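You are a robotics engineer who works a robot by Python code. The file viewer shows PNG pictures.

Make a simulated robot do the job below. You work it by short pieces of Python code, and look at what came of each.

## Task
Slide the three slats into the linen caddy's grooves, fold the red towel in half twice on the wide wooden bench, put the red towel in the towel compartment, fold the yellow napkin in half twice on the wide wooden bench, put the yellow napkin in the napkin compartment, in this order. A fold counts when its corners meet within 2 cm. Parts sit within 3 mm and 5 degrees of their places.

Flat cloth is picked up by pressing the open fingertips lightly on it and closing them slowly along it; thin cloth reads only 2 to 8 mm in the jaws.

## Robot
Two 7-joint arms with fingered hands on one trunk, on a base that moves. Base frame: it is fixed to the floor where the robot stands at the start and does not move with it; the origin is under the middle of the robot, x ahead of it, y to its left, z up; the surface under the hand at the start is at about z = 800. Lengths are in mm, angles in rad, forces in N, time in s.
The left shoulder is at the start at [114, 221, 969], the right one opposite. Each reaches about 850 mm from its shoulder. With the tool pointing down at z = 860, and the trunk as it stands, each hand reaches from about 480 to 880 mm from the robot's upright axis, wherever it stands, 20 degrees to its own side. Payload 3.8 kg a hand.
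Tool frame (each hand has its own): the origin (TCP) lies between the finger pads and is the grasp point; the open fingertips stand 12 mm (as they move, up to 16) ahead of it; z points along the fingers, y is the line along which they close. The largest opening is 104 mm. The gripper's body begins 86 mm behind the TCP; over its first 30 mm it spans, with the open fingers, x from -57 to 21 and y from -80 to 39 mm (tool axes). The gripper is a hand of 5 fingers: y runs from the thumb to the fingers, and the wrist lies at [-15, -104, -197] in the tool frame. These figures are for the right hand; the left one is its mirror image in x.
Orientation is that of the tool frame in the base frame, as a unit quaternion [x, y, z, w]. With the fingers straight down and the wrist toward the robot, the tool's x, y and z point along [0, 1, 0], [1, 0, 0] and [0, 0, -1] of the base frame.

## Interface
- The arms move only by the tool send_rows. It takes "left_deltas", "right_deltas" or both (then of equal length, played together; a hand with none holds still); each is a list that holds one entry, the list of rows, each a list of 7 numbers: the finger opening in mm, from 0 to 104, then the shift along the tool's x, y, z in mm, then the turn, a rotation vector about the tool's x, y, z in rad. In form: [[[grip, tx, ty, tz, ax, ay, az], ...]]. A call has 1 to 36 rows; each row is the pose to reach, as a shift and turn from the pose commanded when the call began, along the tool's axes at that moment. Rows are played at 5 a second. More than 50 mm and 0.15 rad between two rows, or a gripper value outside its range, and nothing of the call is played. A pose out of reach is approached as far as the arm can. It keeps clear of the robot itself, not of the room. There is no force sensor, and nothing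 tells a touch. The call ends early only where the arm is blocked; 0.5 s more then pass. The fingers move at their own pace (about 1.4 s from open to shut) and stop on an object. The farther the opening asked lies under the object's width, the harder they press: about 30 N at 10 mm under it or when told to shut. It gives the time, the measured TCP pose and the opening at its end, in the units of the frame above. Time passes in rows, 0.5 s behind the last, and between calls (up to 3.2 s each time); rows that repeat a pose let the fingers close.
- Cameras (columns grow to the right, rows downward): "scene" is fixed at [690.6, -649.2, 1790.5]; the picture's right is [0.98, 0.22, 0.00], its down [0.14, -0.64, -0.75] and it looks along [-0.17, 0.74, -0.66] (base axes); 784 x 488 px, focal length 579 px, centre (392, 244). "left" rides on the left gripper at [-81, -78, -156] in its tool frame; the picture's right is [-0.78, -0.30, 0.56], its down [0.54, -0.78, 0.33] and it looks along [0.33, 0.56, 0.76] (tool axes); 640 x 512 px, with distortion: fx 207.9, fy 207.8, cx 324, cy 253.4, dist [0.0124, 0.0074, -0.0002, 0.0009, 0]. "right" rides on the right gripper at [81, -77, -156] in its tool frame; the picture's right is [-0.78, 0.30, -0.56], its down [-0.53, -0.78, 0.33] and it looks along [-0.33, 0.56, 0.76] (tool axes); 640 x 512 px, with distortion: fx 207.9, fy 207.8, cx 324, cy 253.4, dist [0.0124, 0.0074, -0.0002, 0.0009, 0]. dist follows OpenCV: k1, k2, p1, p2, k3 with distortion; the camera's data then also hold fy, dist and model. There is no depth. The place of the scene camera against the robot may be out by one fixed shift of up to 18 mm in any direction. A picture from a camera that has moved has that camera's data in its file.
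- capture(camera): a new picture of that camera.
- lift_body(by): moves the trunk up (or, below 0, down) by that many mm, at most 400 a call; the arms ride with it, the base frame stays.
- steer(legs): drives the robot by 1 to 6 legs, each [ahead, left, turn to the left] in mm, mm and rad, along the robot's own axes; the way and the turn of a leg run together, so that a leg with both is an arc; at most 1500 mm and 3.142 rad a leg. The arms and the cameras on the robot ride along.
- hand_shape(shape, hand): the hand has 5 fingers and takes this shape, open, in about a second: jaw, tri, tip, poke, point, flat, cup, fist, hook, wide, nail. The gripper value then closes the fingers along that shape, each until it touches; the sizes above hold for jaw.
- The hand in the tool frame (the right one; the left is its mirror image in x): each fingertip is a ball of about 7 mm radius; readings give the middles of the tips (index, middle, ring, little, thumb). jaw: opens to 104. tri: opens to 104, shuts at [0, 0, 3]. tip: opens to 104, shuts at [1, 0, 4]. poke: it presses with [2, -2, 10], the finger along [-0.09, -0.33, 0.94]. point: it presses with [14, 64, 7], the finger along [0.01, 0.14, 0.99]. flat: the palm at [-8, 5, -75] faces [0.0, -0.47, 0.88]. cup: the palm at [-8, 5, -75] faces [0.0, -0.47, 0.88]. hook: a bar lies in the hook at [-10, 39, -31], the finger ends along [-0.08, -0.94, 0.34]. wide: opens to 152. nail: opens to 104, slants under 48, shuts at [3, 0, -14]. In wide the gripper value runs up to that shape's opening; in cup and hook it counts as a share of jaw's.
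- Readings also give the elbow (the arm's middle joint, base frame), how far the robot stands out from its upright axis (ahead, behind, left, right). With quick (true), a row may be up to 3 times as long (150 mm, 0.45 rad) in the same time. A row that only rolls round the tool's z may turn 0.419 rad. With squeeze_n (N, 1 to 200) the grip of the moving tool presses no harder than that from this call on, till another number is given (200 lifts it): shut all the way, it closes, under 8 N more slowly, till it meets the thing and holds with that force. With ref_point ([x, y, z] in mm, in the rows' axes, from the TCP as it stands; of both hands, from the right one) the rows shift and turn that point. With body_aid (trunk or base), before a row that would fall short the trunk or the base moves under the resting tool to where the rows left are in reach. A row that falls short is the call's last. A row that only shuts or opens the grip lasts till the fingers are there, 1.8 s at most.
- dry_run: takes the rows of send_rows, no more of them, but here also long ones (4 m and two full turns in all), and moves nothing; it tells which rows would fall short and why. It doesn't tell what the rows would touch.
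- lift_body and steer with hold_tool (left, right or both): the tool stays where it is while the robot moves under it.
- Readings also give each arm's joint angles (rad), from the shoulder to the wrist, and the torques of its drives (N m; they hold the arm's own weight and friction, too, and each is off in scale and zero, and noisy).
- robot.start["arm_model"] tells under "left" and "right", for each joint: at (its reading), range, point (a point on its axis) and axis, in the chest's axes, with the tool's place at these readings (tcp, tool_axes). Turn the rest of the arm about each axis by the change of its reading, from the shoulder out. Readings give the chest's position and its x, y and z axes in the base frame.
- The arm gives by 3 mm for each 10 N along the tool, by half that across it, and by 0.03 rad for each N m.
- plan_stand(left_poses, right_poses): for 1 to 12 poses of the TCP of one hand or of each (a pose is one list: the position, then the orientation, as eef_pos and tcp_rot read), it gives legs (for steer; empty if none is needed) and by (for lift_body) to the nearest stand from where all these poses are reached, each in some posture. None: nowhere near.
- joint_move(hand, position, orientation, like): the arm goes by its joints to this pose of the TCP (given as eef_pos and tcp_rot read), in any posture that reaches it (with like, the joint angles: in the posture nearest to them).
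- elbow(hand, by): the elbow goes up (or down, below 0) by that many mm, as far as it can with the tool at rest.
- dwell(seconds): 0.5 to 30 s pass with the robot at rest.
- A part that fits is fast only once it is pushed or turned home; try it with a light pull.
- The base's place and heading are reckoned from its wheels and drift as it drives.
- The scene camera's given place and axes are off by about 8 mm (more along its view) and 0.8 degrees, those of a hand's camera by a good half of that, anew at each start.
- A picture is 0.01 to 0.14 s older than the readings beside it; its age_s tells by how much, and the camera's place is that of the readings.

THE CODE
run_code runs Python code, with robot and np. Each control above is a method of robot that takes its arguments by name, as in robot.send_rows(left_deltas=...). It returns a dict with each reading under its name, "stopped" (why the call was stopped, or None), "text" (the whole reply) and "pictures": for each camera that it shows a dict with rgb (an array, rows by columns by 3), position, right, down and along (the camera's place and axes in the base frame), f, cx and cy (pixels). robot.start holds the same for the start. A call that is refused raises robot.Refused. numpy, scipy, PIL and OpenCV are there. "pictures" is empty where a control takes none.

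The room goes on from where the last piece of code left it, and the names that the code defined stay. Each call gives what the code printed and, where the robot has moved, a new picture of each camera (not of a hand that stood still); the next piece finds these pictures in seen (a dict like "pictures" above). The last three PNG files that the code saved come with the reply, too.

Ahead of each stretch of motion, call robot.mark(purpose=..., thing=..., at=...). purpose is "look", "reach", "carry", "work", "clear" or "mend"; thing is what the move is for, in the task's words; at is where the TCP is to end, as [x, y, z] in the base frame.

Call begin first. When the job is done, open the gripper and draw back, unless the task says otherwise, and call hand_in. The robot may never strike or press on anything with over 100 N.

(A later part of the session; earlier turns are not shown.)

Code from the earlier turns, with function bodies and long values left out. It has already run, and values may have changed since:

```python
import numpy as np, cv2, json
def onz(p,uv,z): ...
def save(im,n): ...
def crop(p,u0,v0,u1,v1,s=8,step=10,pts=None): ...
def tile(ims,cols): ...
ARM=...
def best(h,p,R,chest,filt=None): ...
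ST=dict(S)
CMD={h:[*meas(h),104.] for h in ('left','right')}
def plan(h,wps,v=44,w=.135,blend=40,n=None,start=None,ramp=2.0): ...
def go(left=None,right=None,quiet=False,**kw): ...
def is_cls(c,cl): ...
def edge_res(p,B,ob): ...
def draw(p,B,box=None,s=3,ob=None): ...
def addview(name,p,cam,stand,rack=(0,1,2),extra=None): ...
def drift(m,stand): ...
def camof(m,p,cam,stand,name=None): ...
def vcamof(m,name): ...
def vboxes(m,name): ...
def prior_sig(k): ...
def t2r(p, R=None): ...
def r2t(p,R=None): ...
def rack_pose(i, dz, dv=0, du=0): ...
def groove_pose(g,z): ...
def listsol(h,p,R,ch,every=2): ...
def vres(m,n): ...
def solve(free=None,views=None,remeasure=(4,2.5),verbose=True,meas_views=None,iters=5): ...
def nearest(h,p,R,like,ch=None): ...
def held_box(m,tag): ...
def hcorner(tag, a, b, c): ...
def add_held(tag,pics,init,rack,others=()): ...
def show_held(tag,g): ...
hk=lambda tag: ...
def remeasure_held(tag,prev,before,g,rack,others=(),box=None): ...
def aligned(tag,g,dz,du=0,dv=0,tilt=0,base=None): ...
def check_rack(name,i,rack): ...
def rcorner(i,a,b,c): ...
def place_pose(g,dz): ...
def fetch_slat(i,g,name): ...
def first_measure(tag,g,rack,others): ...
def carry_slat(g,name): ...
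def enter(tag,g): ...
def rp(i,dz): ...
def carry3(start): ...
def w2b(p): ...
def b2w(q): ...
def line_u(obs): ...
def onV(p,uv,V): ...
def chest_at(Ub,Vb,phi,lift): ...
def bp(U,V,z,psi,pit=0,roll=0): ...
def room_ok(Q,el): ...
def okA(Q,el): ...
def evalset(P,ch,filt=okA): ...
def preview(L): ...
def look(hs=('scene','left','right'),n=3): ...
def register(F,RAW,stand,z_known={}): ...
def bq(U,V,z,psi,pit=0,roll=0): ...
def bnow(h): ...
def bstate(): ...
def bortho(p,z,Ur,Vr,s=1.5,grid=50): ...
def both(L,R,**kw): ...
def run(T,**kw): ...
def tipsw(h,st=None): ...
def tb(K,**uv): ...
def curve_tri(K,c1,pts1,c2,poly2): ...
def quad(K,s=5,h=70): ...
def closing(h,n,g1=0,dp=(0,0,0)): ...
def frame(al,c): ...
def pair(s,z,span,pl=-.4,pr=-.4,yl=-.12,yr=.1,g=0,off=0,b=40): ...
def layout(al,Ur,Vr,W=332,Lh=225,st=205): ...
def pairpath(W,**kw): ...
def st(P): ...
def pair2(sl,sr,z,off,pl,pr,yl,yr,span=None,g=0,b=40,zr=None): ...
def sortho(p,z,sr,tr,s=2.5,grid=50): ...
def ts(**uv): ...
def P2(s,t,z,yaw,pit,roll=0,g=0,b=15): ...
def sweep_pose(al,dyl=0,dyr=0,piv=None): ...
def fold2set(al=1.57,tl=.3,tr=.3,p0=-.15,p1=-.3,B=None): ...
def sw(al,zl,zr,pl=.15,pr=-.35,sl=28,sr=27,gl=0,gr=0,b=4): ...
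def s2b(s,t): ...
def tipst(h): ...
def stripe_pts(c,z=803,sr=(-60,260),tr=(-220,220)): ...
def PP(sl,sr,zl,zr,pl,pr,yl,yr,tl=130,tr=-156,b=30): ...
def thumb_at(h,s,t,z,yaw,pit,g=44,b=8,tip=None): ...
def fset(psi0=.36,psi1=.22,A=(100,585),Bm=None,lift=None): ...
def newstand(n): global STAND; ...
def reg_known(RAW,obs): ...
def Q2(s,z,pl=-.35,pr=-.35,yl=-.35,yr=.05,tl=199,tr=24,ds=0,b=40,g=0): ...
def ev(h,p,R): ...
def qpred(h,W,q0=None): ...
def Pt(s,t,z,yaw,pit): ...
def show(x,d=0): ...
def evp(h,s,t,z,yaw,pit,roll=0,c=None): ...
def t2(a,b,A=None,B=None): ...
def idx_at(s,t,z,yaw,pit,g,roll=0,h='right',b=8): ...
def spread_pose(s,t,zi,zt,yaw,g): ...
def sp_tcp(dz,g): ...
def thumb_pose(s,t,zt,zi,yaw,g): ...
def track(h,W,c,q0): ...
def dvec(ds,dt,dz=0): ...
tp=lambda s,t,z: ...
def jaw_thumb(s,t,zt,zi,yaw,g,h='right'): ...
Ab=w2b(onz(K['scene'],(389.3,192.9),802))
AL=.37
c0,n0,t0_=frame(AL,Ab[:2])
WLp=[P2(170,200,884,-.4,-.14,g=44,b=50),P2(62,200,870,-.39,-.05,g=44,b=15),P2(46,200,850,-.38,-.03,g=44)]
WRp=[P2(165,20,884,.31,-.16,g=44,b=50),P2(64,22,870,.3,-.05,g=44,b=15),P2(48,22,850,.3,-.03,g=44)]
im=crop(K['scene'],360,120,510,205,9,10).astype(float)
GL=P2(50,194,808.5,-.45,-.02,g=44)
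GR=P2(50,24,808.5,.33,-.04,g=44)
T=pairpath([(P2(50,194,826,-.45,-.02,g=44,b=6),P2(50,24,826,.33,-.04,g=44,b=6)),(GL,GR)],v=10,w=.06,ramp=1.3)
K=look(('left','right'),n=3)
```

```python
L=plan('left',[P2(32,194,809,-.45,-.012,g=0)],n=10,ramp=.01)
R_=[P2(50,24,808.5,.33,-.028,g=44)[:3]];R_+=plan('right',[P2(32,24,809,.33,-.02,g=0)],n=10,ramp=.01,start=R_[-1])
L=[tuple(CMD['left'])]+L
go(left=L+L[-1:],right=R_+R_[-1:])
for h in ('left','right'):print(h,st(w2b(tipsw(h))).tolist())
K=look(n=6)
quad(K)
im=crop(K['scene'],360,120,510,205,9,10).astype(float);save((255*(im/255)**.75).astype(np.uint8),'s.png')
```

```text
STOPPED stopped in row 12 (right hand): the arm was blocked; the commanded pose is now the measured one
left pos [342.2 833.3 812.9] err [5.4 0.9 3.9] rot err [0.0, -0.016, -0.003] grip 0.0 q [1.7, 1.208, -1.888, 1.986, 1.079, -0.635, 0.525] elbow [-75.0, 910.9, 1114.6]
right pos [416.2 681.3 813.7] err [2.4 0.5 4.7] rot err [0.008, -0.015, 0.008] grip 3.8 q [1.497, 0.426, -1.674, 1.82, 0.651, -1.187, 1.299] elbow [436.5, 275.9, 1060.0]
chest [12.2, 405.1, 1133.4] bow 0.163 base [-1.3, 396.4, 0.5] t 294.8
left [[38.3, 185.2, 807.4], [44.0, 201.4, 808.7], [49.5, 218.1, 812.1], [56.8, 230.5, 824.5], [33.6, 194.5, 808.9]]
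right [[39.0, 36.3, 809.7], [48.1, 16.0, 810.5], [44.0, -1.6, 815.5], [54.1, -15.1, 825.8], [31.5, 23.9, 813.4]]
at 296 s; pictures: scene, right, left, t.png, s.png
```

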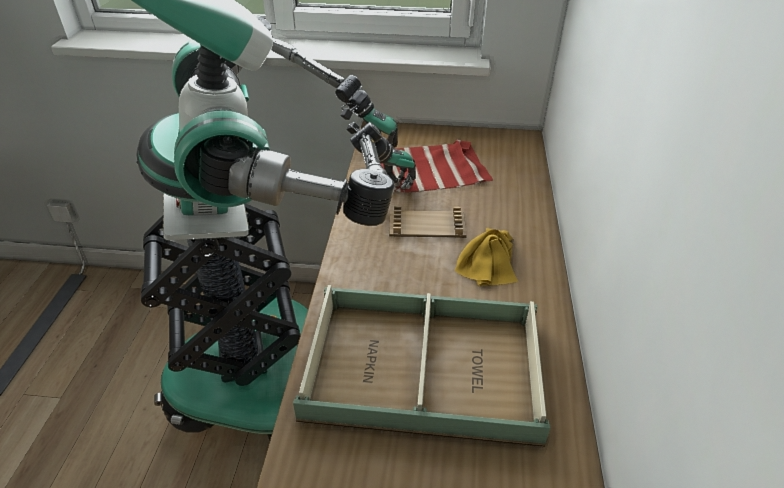

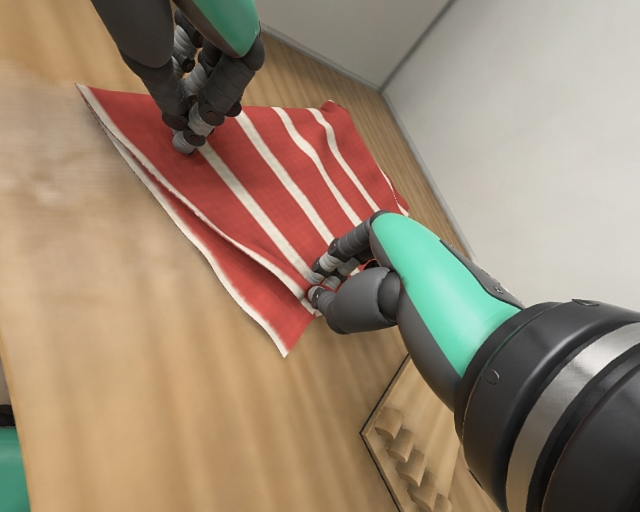

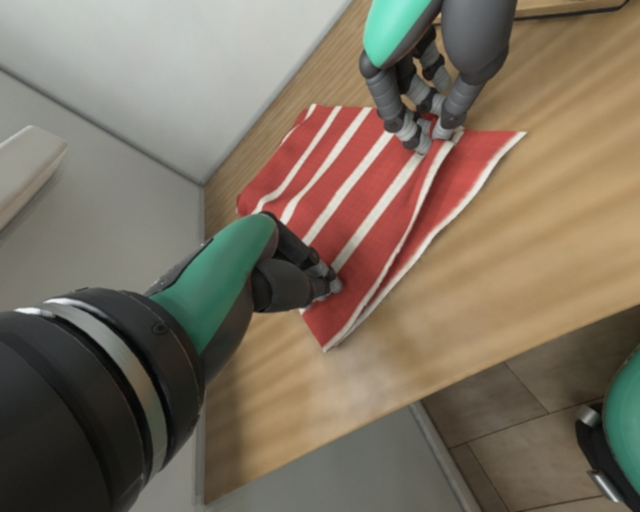

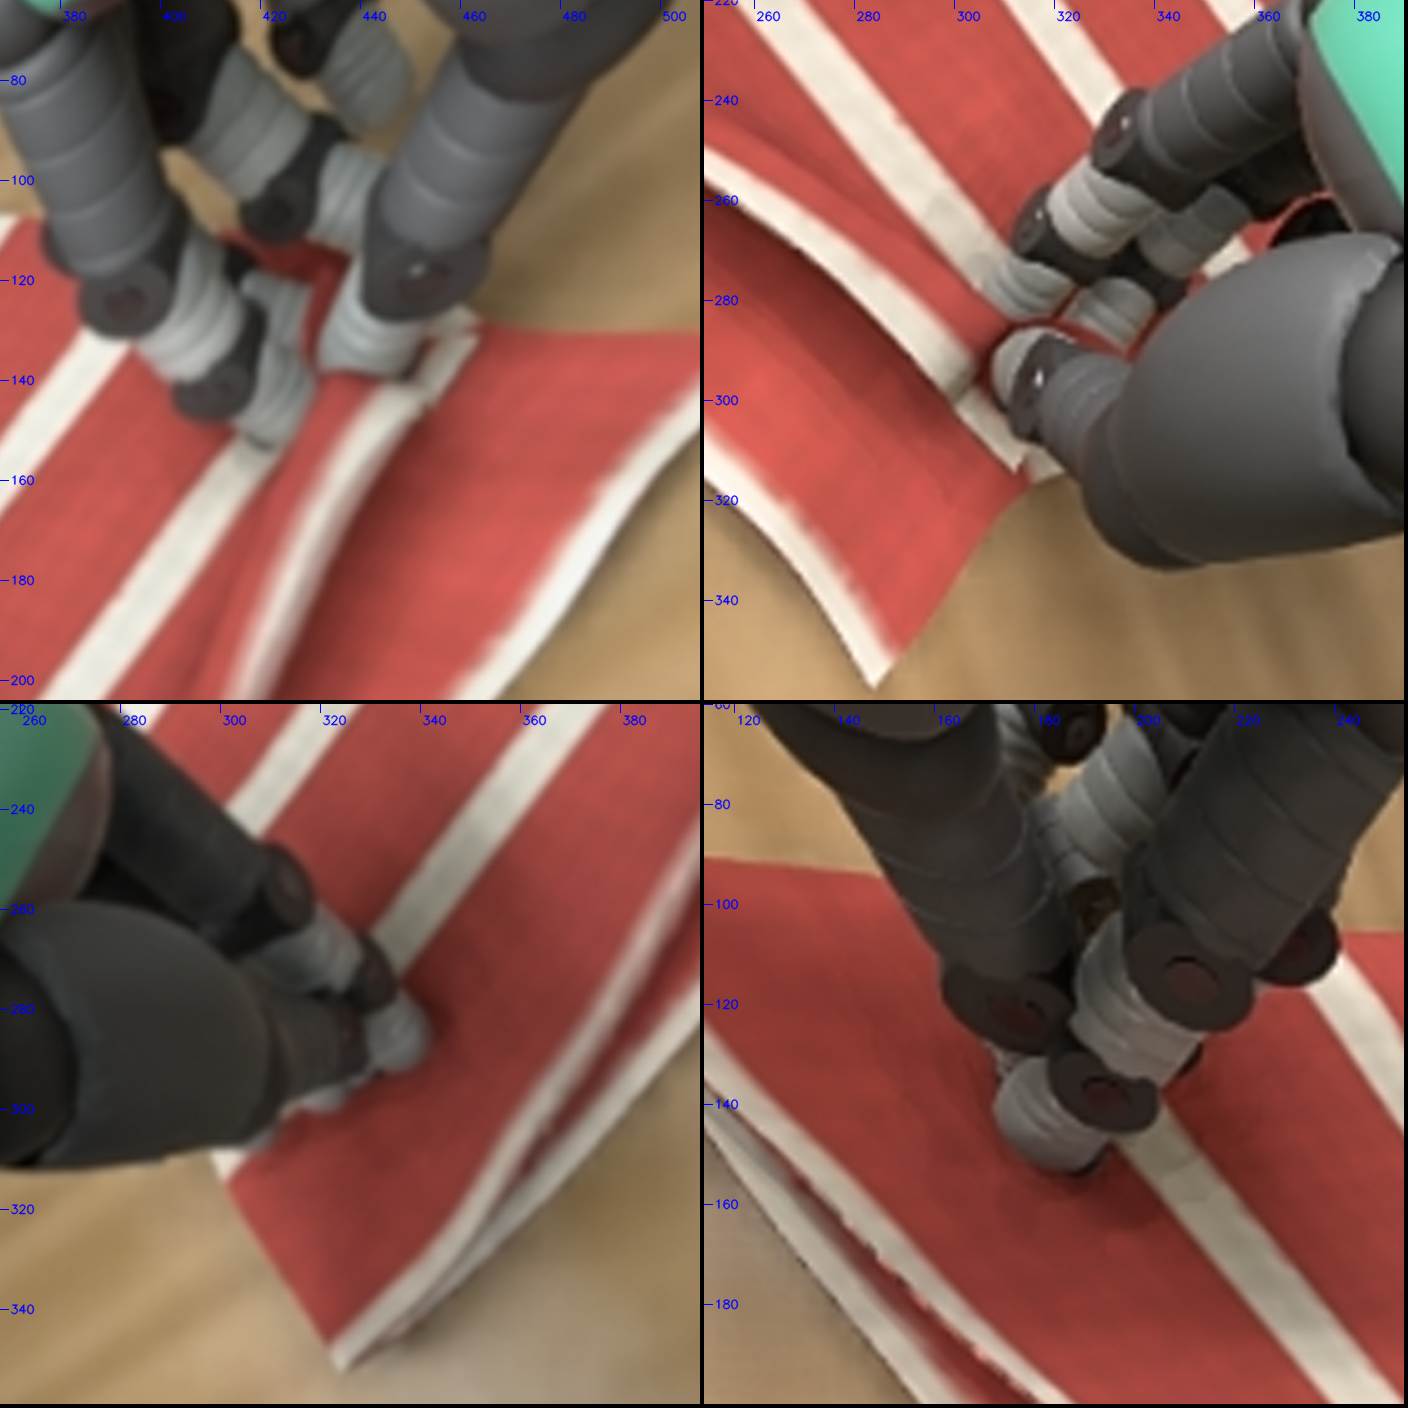

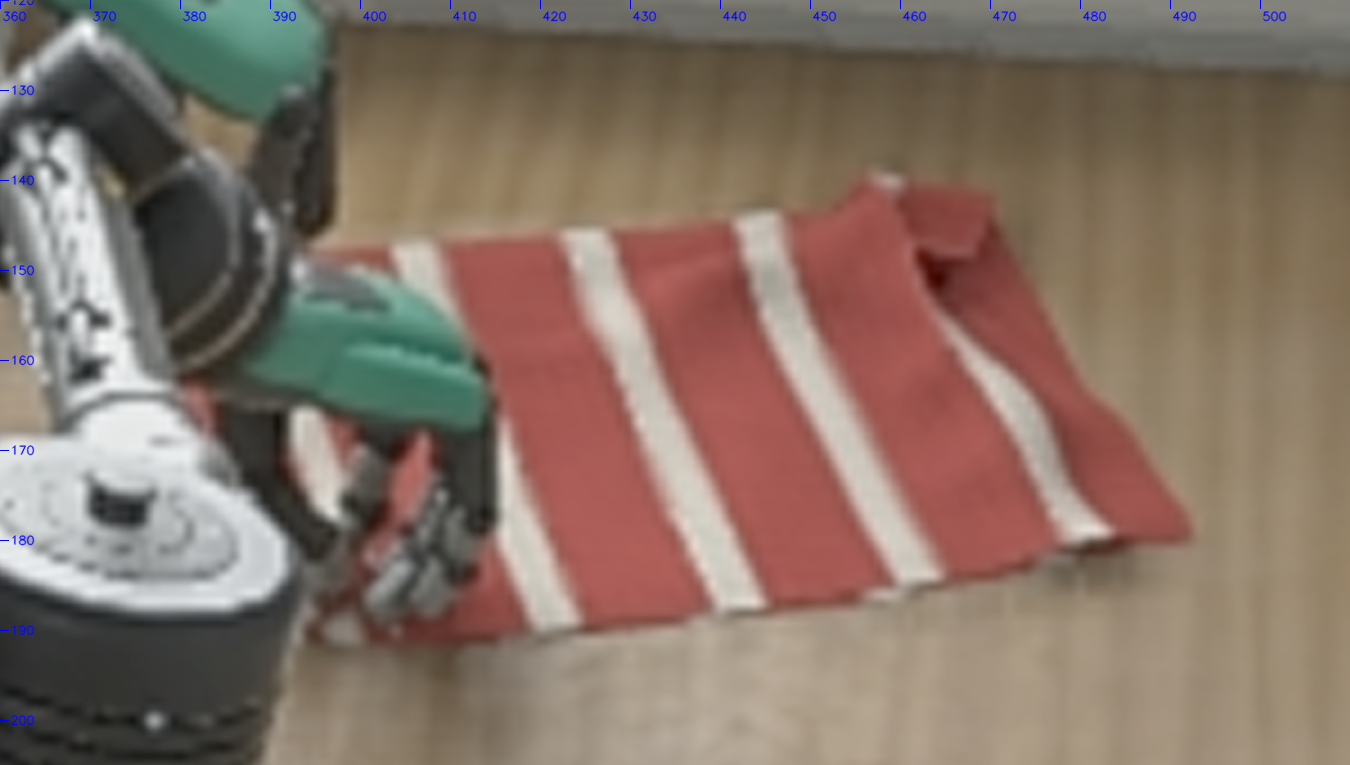

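```python
print(ST['text'][:300])
save(tile([sortho(K[c],803.5,(-60,340),(-40,120),3.2,grid=20) for c in ('left','right','scene')],3),'o.png')
for h in ('left','right'):print(h,st(w2b(r2t(CMD[h][0]))),CMD[h][2],ST[h+'_joint torques'])
```

```text
time: 294.8
left_eef_pos: [342.2, 833.3, 812.9]
left_tcp_rot: [0.701, 0.713, 0.01, 0.01]
left_grip_width: 0.0
left_shape: jaw
left_fingertips: [[-6.0, 3.9, 5.6], [11.1, 2.0, 4.3], [28.5, -0.3, 0.8], [42.9, 1.2, -11.6], [0.4, -4.3, 3.9]]
left_joint angles: [1.7, 1.208, -1.888, 1.986, 1.079, -0.635, 0
left [ 37.2 192.3 812.9] 0.0 [9.54, 0.11, 6.24, 1.15, -0.19, 0.13, -0.05]
right [ 34.4  23.3 813.7] 0.0 [12.55, -0.05, 6.74, 1.8, -0.35, 0.17, 0.17]
at 296 s; pictures: o.png
```

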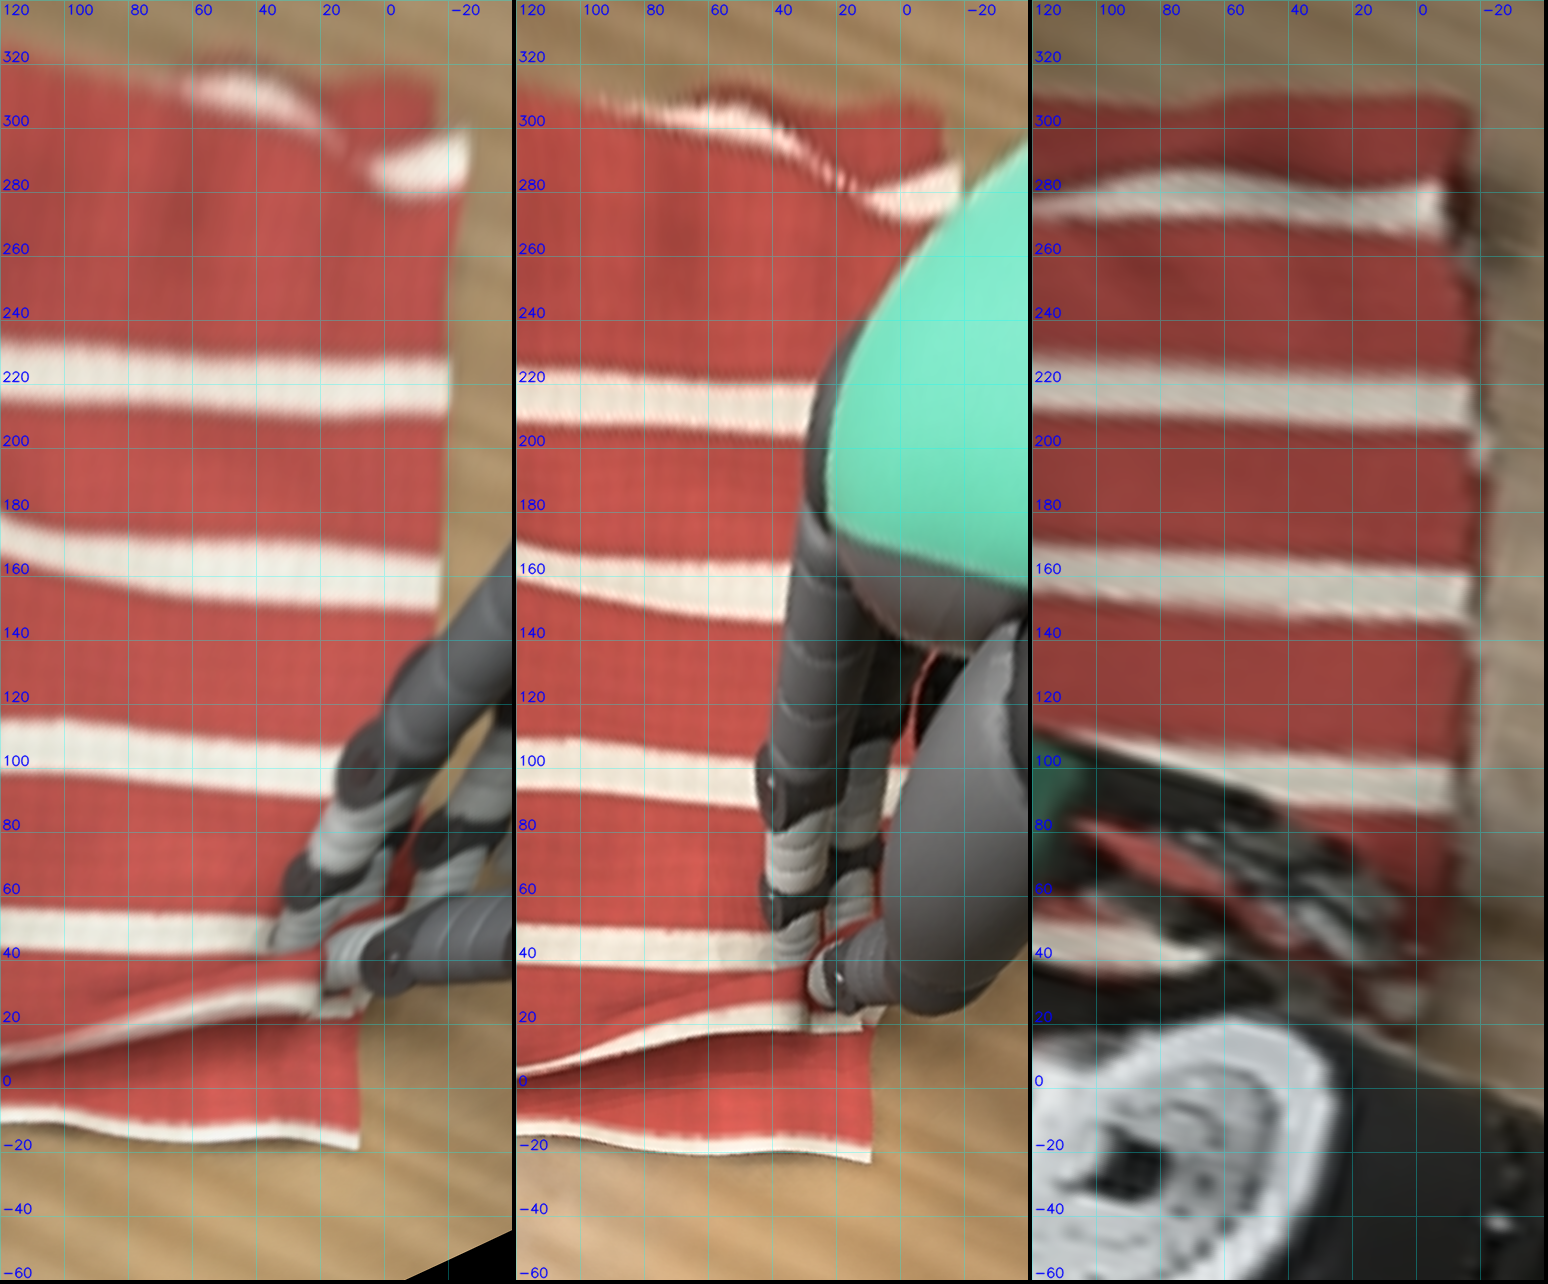

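```python
robot.mark(purpose='mend',thing='red towel',at=[float(x) for x in P2(20,24,820,.33,-.02)[0]])
R_=plan('right',[P2(33,23.5,821,.33,-.02,g=0,b=3),P2(19,24.5,821,.33,-.02,g=0)],n=5,ramp=1.)
go(right=R_);print(ST['right_fingertips'])
K=look(n=8)
save(tile([sortho(K[c],803.5,(-60,340),(-40,120),3.2,grid=20) for c in ('left','right','scene')],3),'o.png')
im=crop(K['scene'],360,120,510,205,9,10).astype(float);save((255*(im/255)**.75).astype(np.uint8),'s.png')
```

```text
right pos [401.5 675.6 819.7] err [-0.5  0.2 -1.3] rot err [-0.003, 0.005, -0.004] grip 1.9 q [1.497, 0.428, -1.662, 1.866, 0.668, -1.236, 1.319] elbow [436.5, 275.9, 1060.0]
chest [12.3, 405.3, 1133.5] bow 0.163 base [-1.3, 396.4, 0.5] t 297.0
[[7.6, 9.6, 4.2], [-10.9, 11.5, 4.8], [-26.7, 0.9, -1.6], [-43.2, 3.9, -11.8], [-1.0, -3.3, -0.6]]
at 298 s; pictures: scene, right, o.png, s.png
```

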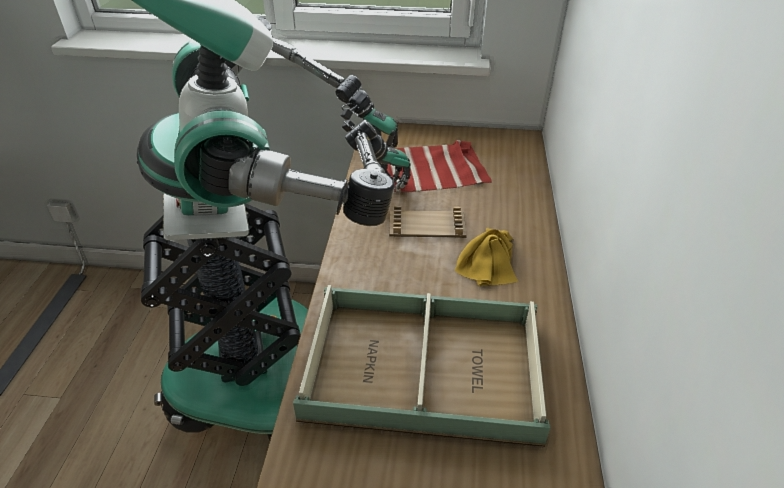

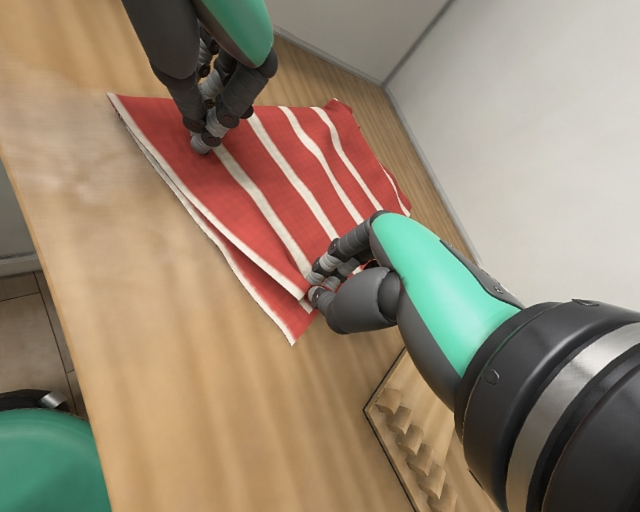

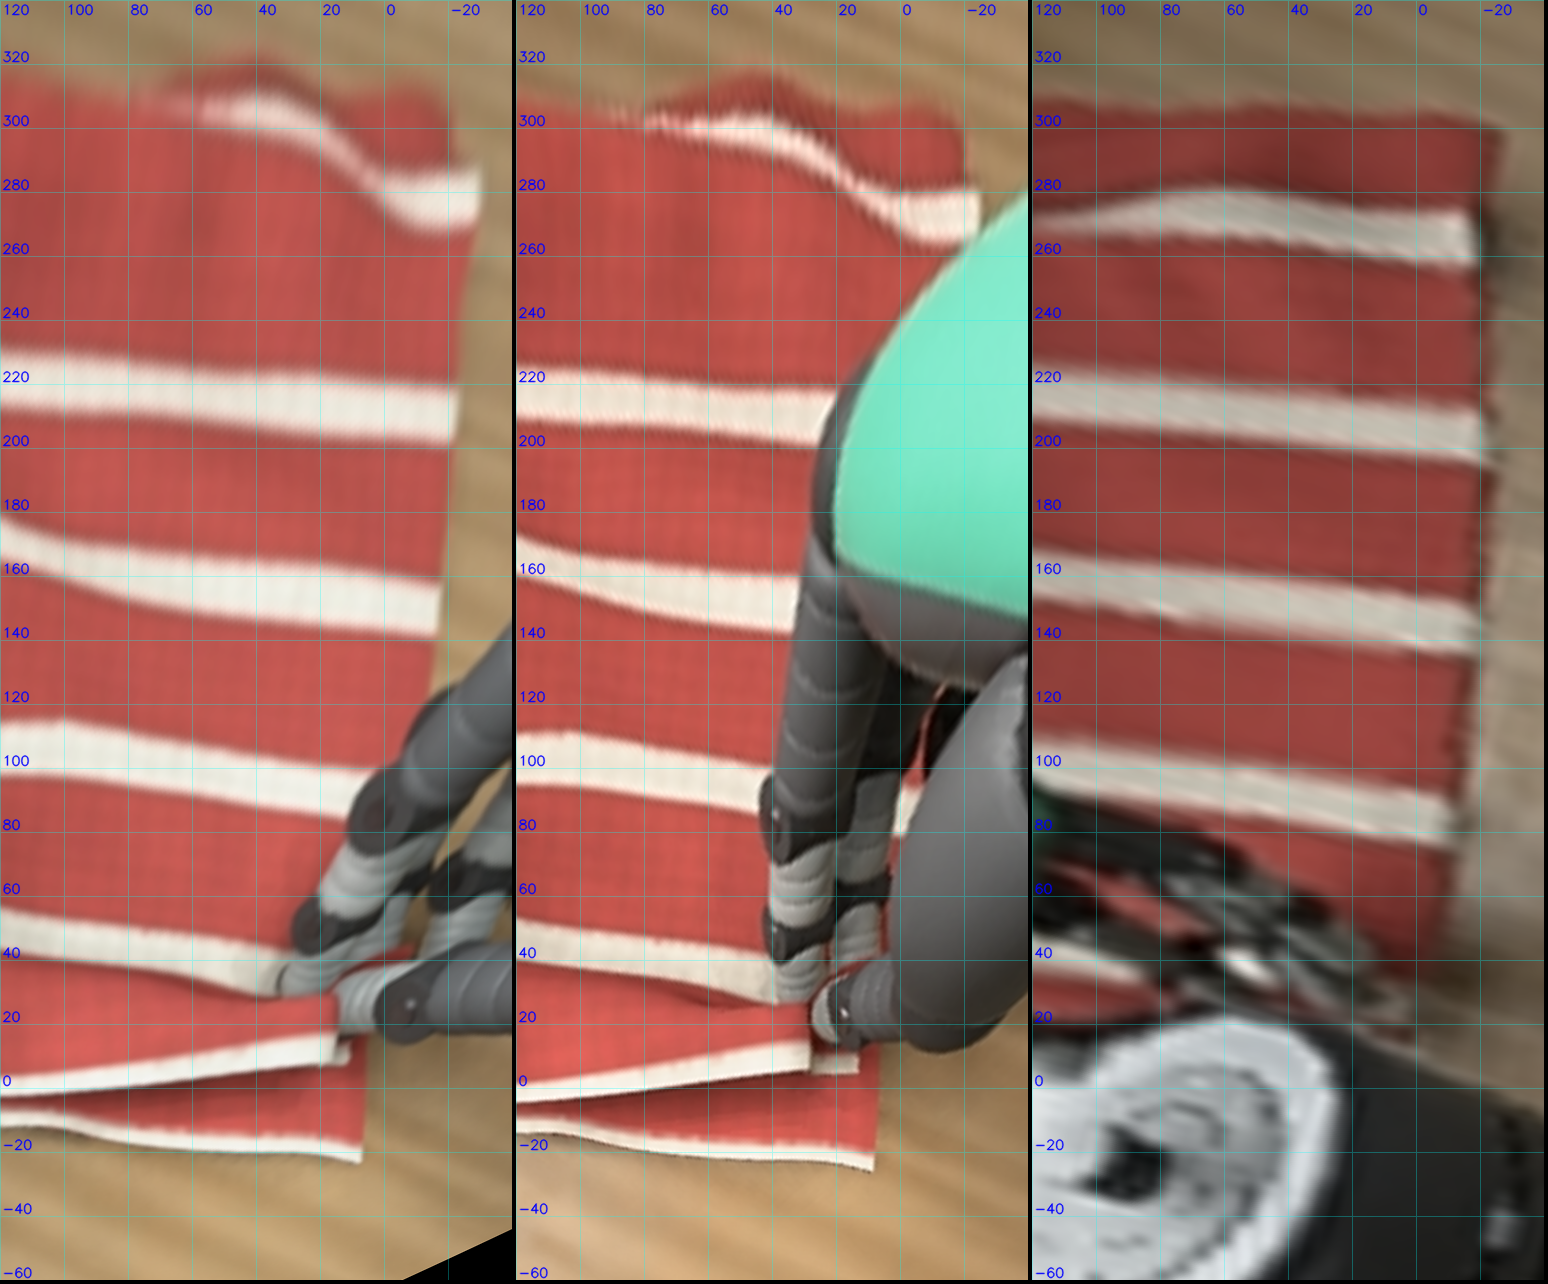

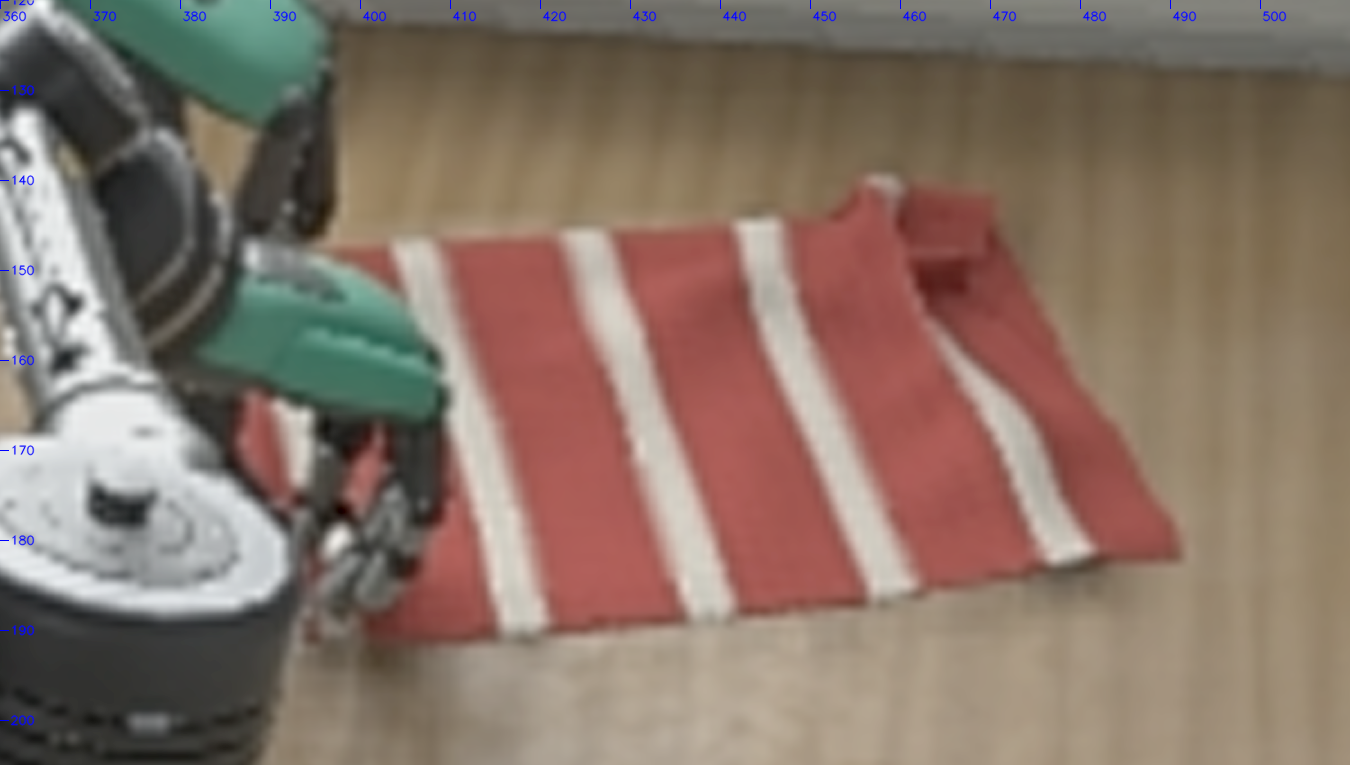

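```python
print('c0',c0,'A hem',s2b(-27,10),'A spine',s2b(-15,232),'B hem',s2b(302,-25))
def pset(Vr=612,Vl=788,yr=.3,yl=-.4,Uf=195,pf=-.1):
    P=[]
    for U,z,pit in ((Uf,826,pf),(-12,805,-.6),(40,975,-.3),(90,812,0)):
        P+=[('left',bp(U,Vl,z,yl,pit)),('right',bp(U,Vr,z,yr,pit))]
    return P
res=[]
P=pset()
for U in (-400,-440,-480):
  for V in (380,440,500):
    for phi in (0.1,.25,.4):
      for lf in (100,160,220):
        e=evalset(P,chest_at(U,V,phi,lf))
        if len(e)==len(P) and e.min()>0: res.append((round(float(e.min()),2),U,V,phi,lf,e.round(2).tolist()))
res.sort(reverse=True)
for r_ in res[:12]:print(r_)
```

```text
c0 [132.37 598.86] A hem [103.58 598.42] A spine [ 34.49 809.74] B hem [422.97 684.76]
(0.18, -400, 440, 0.1, 220, [0.53, 0.23, 0.18, 0.56, 0.3, 0.59, 1.04, 0.43])
(0.13, -400, 440, 0.25, 220, [0.18, 0.51, 0.13, 0.66, 0.5, 0.62, 0.87, 0.62])
(0.13, -480, 380, 0.25, 100, [0.13, 0.4, 0.55, 0.54, 0.8, 0.6, 0.88, 0.52])
(0.09, -440, 500, 0.1, 220, [0.33, 0.22, 0.09, 0.75, 0.32, 0.66, 0.89, 0.58])
(0.04, -400, 500, 0.1, 220, [0.67, 0.5, 0.06, 0.76, 0.04, 0.54, 0.29, 0.64])
(0.04, -480, 500, 0.1, 160, [0.46, 0.39, 0.04, 0.68, 0.55, 0.64, 0.81, 0.63])
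(0.01, -400, 500, 0.25, 220, [0.4, 0.73, 0.01, 0.72, 0.2, 0.43, 0.86, 0.82])
(0.0, -440, 380, 0.25, 160, [0.0, 0.33, 0.26, 0.53, 0.77, 0.57, 0.83, 0.47])
at 298 s; pictures: none, as the robot has not moved
```

```python
def one(h,pose,c):
    w=c[1].T@(pose[0]+pose[1]@ARM[h]['wt']-c[0])
    m,q,e=best(h,*pose,c,okA);return round(float(m),2),(None if q is None else q.round(2).tolist()),(None if e is None else w2b(e).round().tolist()),int(np.hypot(w[0]-40,w[1]))
for U,V,phi,lf in ((-430,400,.2,200),(-460,400,.2,160),(-480,380,.25,100),(-460,400,.25,240)):
    c=chest_at(U,V,phi,lf);print('--',U,V,phi,lf)
    for yl,pit in ((-.4,-.6),(-.55,-.6),(-.4,-.5)):
        print('  L',yl,pit,one('left',bp(-12,788,805,yl,pit),c))
    print('  R',one('right',bp(-12,612,805,.3,-.6),c))
    print('  fin',one('left',bp(180,788,826,-.4,-.1),c),one('right',bp(180,612,826,.3,-.1),c))
print(ARM['left']['rng'].round(2).tolist())
```

```text
-- -430 400 0.2 200
  L -0.4 -0.6 (0.23, [1.45, -0.17, 2.33, 1.58, -0.42, -1.72, -2.5], [-174.0, 648.0, 1143.0], 532)
  L -0.55 -0.6 (0.4, [1.21, 1.21, -2.01, 1.46, -2.43, -0.6, -2.6], [-399.0, 900.0, 1148.0], 562)
  L -0.4 -0.5 (0.21, [1.51, -0.19, 2.35, 1.62, -0.52, -1.62, -2.5], [-170.0, 643.0, 1163.0], 533)
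  R (0.52, [0.74, 0.12, -1.6, 1.5, -0.56, -1.33, 1.67], [-184.0, 219.0, 985.0], 266)
  fin (0.18, [1.49, -0.02, 2.37, 0.58, -1.34, -0.85, -1.57], [-180.0, 693.0, 1155.0], 665) (0.22, [1.36, -0.17, -1.92, 0.62, 0.94, -0.73, 1.16], [-120.0, 316.0, 1130.0], 512)
-- -460 400 0.2 160
  L -0.4 -0.6 (0.25, [0.31, -0.15, 0.73, 1.69, 0.96, -1.42, -1.34], [-385.0, 616.0, 883.0], 543)
  L -0.55 -0.6 (0.39, [0.32, -0.01, 0.66, 1.57, 1.08, -1.48, -1.36], [-388.0, 656.0, 884.0], 572)
  L -0.4 -0.5 (0.28, [0.31, -0.12, 0.67, 1.72, 0.86, -1.43, -1.25], [-386.0, 623.0, 882.0], 543)
  R (0.56, [0.9, 0.16, -1.59, 1.62, -0.46, -1.39, 1.61], [-172.0, 215.0, 959.0], 287)
  fin (0.26, [1.64, -0.07, 2.28, 0.66, -1.31, -0.91, -1.52], [-183.0, 682.0, 1136.0], 676) (0.31, [1.39, -0.09, -1.58, 0.73, 0.73, -0.88, 1.03], [-121.0, 300.0, 1083.0], 527)
-- -480 380 0.25 100
  L -0.4 -0.6 (0.55, [0.31, 0.14, 0.46, 1.8, 1.15, -1.28, -1.02], [-430.0, 677.0, 811.0], 554)
  L -0.55 -0.6 (0.8, [0.3, 0.41, 0.3, 1.68, 1.44, -1.21, -1.07], [-450.0, 744.0, 833.0], 583)
  L -0.4 -0.5 (0.65, [0.31, 0.25, 0.37, 1.82, 1.11, -1.27, -0.9], [-436.0, 703.0, 817.0], 552)
  R (0.54, [0.83, 0.14, -1.3, 1.79, -0.55, -1.44, 1.29], [-187.0, 214.0, 860.0], 293)
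  fin (0.33, [1.31, -0.05, 0.59, 0.73, 0.08, -1.32, -1.02], [-208.0, 679.0, 985.0], 670) (0.44, [1.61, 0.04, -1.55, 0.95, 0.78, -1.05, 1.07], [-88.0, 272.0, 1044.0], 516)
-- -460 400 0.25 240
  L -0.4 -0.6 (0.38, [0.84, 0.99, -1.58, 1.25, -2.48, -0.47, -2.61], [-433.0, 871.0, 1129.0], 546)
  L -0.55 -0.6 (0.6, [0.31, 0.7, -0.46, 1.09, 2.27, -0.75, -1.73], [-461.0, 811.0, 1038.0], 575)
  L -0.4 -0.5 (0.49, [0.35, 0.87, -0.73, 1.29, 2.38, -0.39, -1.57], [-474.0, 842.0, 1069.0], 547)
  R (0.51, [0.72, 0.1, -1.6, 1.29, -0.58, -1.21, 1.79], [-213.0, 233.0, 1030.0], 292)
  fin (-1.0, None, None, 691) (-1.0, None, None, 544)
[[-1.15, 2.97], [-0.4, 2.57], [-2.57, 2.57], [0.03, 2.51], [-2.86, 2.86], [-2.01, 2.01], [-3.0, 3.0]]
at 298 s; pictures: none, as the robot has not moved
```

```python
def seqs(yl=-.05,yr=.42,Uf=190,Vl=785,Vr=612):
    L=[bp(60,785,812,-.08,0),bp(27,775,812,-.1,0),bp(0,Vl,840,yl,-.3),bp(10,Vl,797,yl,-.6),bp(-12,Vl,808,yl,-.6),bp(10,Vl,900,-.15,-.45),bp(40,Vl,970,-.22,-.3),bp(130,Vl,915,-.27,-.2),bp(Uf,Vl,826,-.3,-.1)]
    R=[bp(90,622,812,.6,0),bp(27,612,812,.45,0),bp(0,Vr,840,yr,-.3),bp(10,Vr,797,yr,-.6),bp(-12,Vr,808,yr,-.6),bp(10,Vr,900,.42,-.45),bp(40,Vr,970,.42,-.3),bp(130,Vr,915,.42,-.2),bp(Uf,Vr,826,.42,-.1)]
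    return L,R
L,R_=seqs()
for U,V,phi,lf in ((-440,388,.35,130),(-440,388,.35,180),(-470,400,.4,130),(-440,340,.35,130),(-440,420,.45,160)):
    c=chest_at(U,V,phi,lf);print('--',U,V,phi,lf)
    for h,W in (('left',L),('right',R_)):
        q=np.array(ST[h+'_joint angles']);o=[]
        for p,R in W:
            try:
                q,el=nearest(h,p,R,q,c);lo,hi=ARM[h]['rng'].T;w=c[1].T@(p+R@ARM[h]['wt']-c[0])
                o.append((round(float(np.minimum(q-lo,hi-q).min()),2),q[[1,3,4,5]].round(1).tolist(),w2b(el).round().astype(int).tolist(),int(np.hypot(w[0]-40,w[1]))))
            except Exception: o.append(None)
        for i in (1,4,6,8):print('  ',h[0],i,o[i])
```

```text
-- -440 388 0.35 130
   l 1 (0.78, [1.0, 1.7, 1.2, -0.7], [-378, 891, 1104], 517)
   l 4 (0.54, [1.1, 2.0, -0.0, -0.2], [-522, 869, 995], 465)
   l 6 (0.66, [1.0, 1.9, 1.2, -1.0], [-422, 885, 1031], 509)
   l 8 (0.7, [0.3, 0.7, 1.2, -0.9], [-247, 772, 1022], 646)
   r 1 (0.68, [0.3, 1.7, 0.6, -1.3], [-37, 227, 1045], 377)
   r 4 (0.44, [0.3, 1.9, -0.2, -1.6], [-59, 224, 990], 265)
   r 6 (0.41, [0.4, 1.9, 0.5, -1.6], [-32, 218, 1061], 317)
   r 8 (0.65, [0.3, 1.2, 0.5, -1.1], [-49, 246, 1019], 508)
-- -440 388 0.35 180
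   l 1 (0.77, [0.9, 1.5, 1.2, -0.6], [-372, 867, 1137], 537)
   l 4 (0.77, [0.9, 1.7, 0.2, -0.1], [-525, 830, 1002], 475)
   l 6 (0.79, [1.0, 1.7, 1.2, -0.8], [-434, 869, 1075], 535)
   l 8 None
   r 1 (0.68, [0.3, 1.5, 0.6, -1.2], [-65, 235, 1096], 398)
   r 4 (0.54, [0.2, 1.7, -0.2, -1.5], [-83, 240, 1055], 277)
   r 6 (0.61, [0.4, 1.8, 0.5, -1.4], [-50, 209, 1148], 348)
   r 8 (0.55, [0.2, 0.9, 0.7, -0.8], [-73, 270, 1095], 531)
-- -470 400 0.4 130
   l 1 (0.82, [0.8, 1.6, 1.2, -0.7], [-381, 885, 1097], 527)
   l 4 (0.64, [1.0, 1.9, 0.1, -0.3], [-525, 874, 978], 468)
   l 6 (0.8, [0.9, 1.7, 1.2, -0.9], [-424, 889, 1040], 514)
   l 8 None
   r 1 (0.74, [0.4, 1.7, 0.7, -1.3], [-53, 227, 1056], 400)
   r 4 (0.48, [0.4, 1.9, -0.2, -1.5], [-70, 225, 1008], 286)
   r 6 (0.5, [0.5, 1.9, 0.5, -1.5], [-47, 211, 1091], 340)
   r 8 (0.76, [0.4, 1.2, 0.7, -1.0], [-57, 252, 1051], 534)
-- -440 340 0.35 130
   l 1 (0.81, [1.0, 1.6, 1.4, -0.7], [-388, 846, 1103], 555)
   l 4 (0.65, [1.1, 1.9, 0.6, -0.1], [-527, 820, 996], 508)
   l 6 (0.78, [1.0, 1.7, 1.3, -1.0], [-422, 833, 1018], 549)
   l 8 (0.35, [0.2, 0.4, 1.2, -1.0], [-225, 708, 1051], 679)
   r 1 (0.57, [0.2, 1.5, 0.7, -1.3], [-44, 227, 1055], 398)
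   r 4 (0.45, [0.1, 1.7, -0.1, -1.6], [-57, 237, 1025], 290)
   r 6 (0.52, [0.2, 1.8, 0.6, -1.5], [-30, 212, 1119], 339)
   r 8 (0.49, [0.1, 1.0, 0.7, -1.0], [-52, 250, 1054], 524)
-- -440 420 0.45 160
   l 1 (0.76, [0.7, 1.6, 1.2, -0.6], [-371, 893, 1121], 505)
   l 4 (0.68, [0.9, 1.8, 0.0, -0.2], [-525, 865, 983], 443)
   l 6 (0.76, [0.9, 1.8, 1.2, -0.8], [-428, 903, 1074], 498)
   l 8 None
   r 1 (0.71, [0.5, 1.8, 0.6, -1.2], [-26, 237, 1095], 380)
   r 4 (0.41, [0.4, 1.9, -0.2, -1.6], [-43, 254, 1047], 260)
   r 6 (0.44, [0.6, 2.1, 0.6, -1.5], [-19, 215, 1154], 326)
   r 8 (0.84, [0.5, 1.3, 0.7, -0.9], [-24, 251, 1105], 516)
at 298 s; pictures: none, as the robot has not moved
```

```python
R_=plan('right',[P2(19,24.5,811,.3,-.03,g=0)],n=3,ramp=1.)
R_+=plan('right',[P2(4,21,811,.25,-.03,g=38)],n=6,ramp=.01,start=R_[-1])
R_+=[R_[-1]]+plan('right',[P2(4,21,826,.27,-.05,g=42,b=6),P2(22,26,850,.33,-.2,g=46)],n=4,ramp=1.,start=R_[-1])
L=[tuple(CMD['left'])]*(len(R_)-4)+plan('left',[P2(37,192,828,-.45,-.03,g=10,b=6),P2(45,194,850,-.42,-.2,g=36)],n=4,ramp=1.)
print([int(np.linalg.norm(a[0]+a[1]@[-81,-77,-156]-b[0]-b[1]@[81,-77,-156])) for a,b in zip(L,R_)])
for x in qpred('left',L)[-2:]:print(x)
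run(dict(left=L,right=R_))
K=look(n=6)
save(tile([sortho(K[c],804,(-70,370),(-50,270),2.5,grid=20) for c in ('left','right')],2),'o.png')
im=crop(K['scene'],360,120,510,205,9,10).astype(float);save((255*(im/255)**.75).astype(np.uint8),'s.png')
```

```text
[80, 78, 78, 78, 78, 78, 78, 79, 79, 79, 82, 88, 94, 97]
(array([ 1.83,  1.28, -2.  ,  2.07,  0.94, -0.54,  0.67]), array([-330.,  911., 1126.]))
(array([ 1.85,  1.3 , -2.02,  2.08,  0.88, -0.51,  0.72]), array([-335.,  911., 1127.]))
left pos [348.5 838.5 849.8] err [ 0.1  0.2 -0.2] rot err [0.001, 0.004, -0.0] grip 28.6 q [1.679, 1.314, -1.838, 2.08, 0.901, -0.543, 0.665] elbow [-103.2, 908.1, 1113.8]
right pos [403.5 679.6 848.8] err [-0.5  1.5 -1.2] rot err [-0.002, 0.008, 0.001] grip 45.4 q [1.508, 0.476, -1.674, 1.986, 0.471, -1.251, 1.428] elbow [438.4, 262.1, 1065.8]
chest [12.9, 404.4, 1133.7] bow 0.163 base [-1.3, 396.4, 0.5] t 303.4
at 303 s; pictures: scene, right, left, o.png, s.png
```

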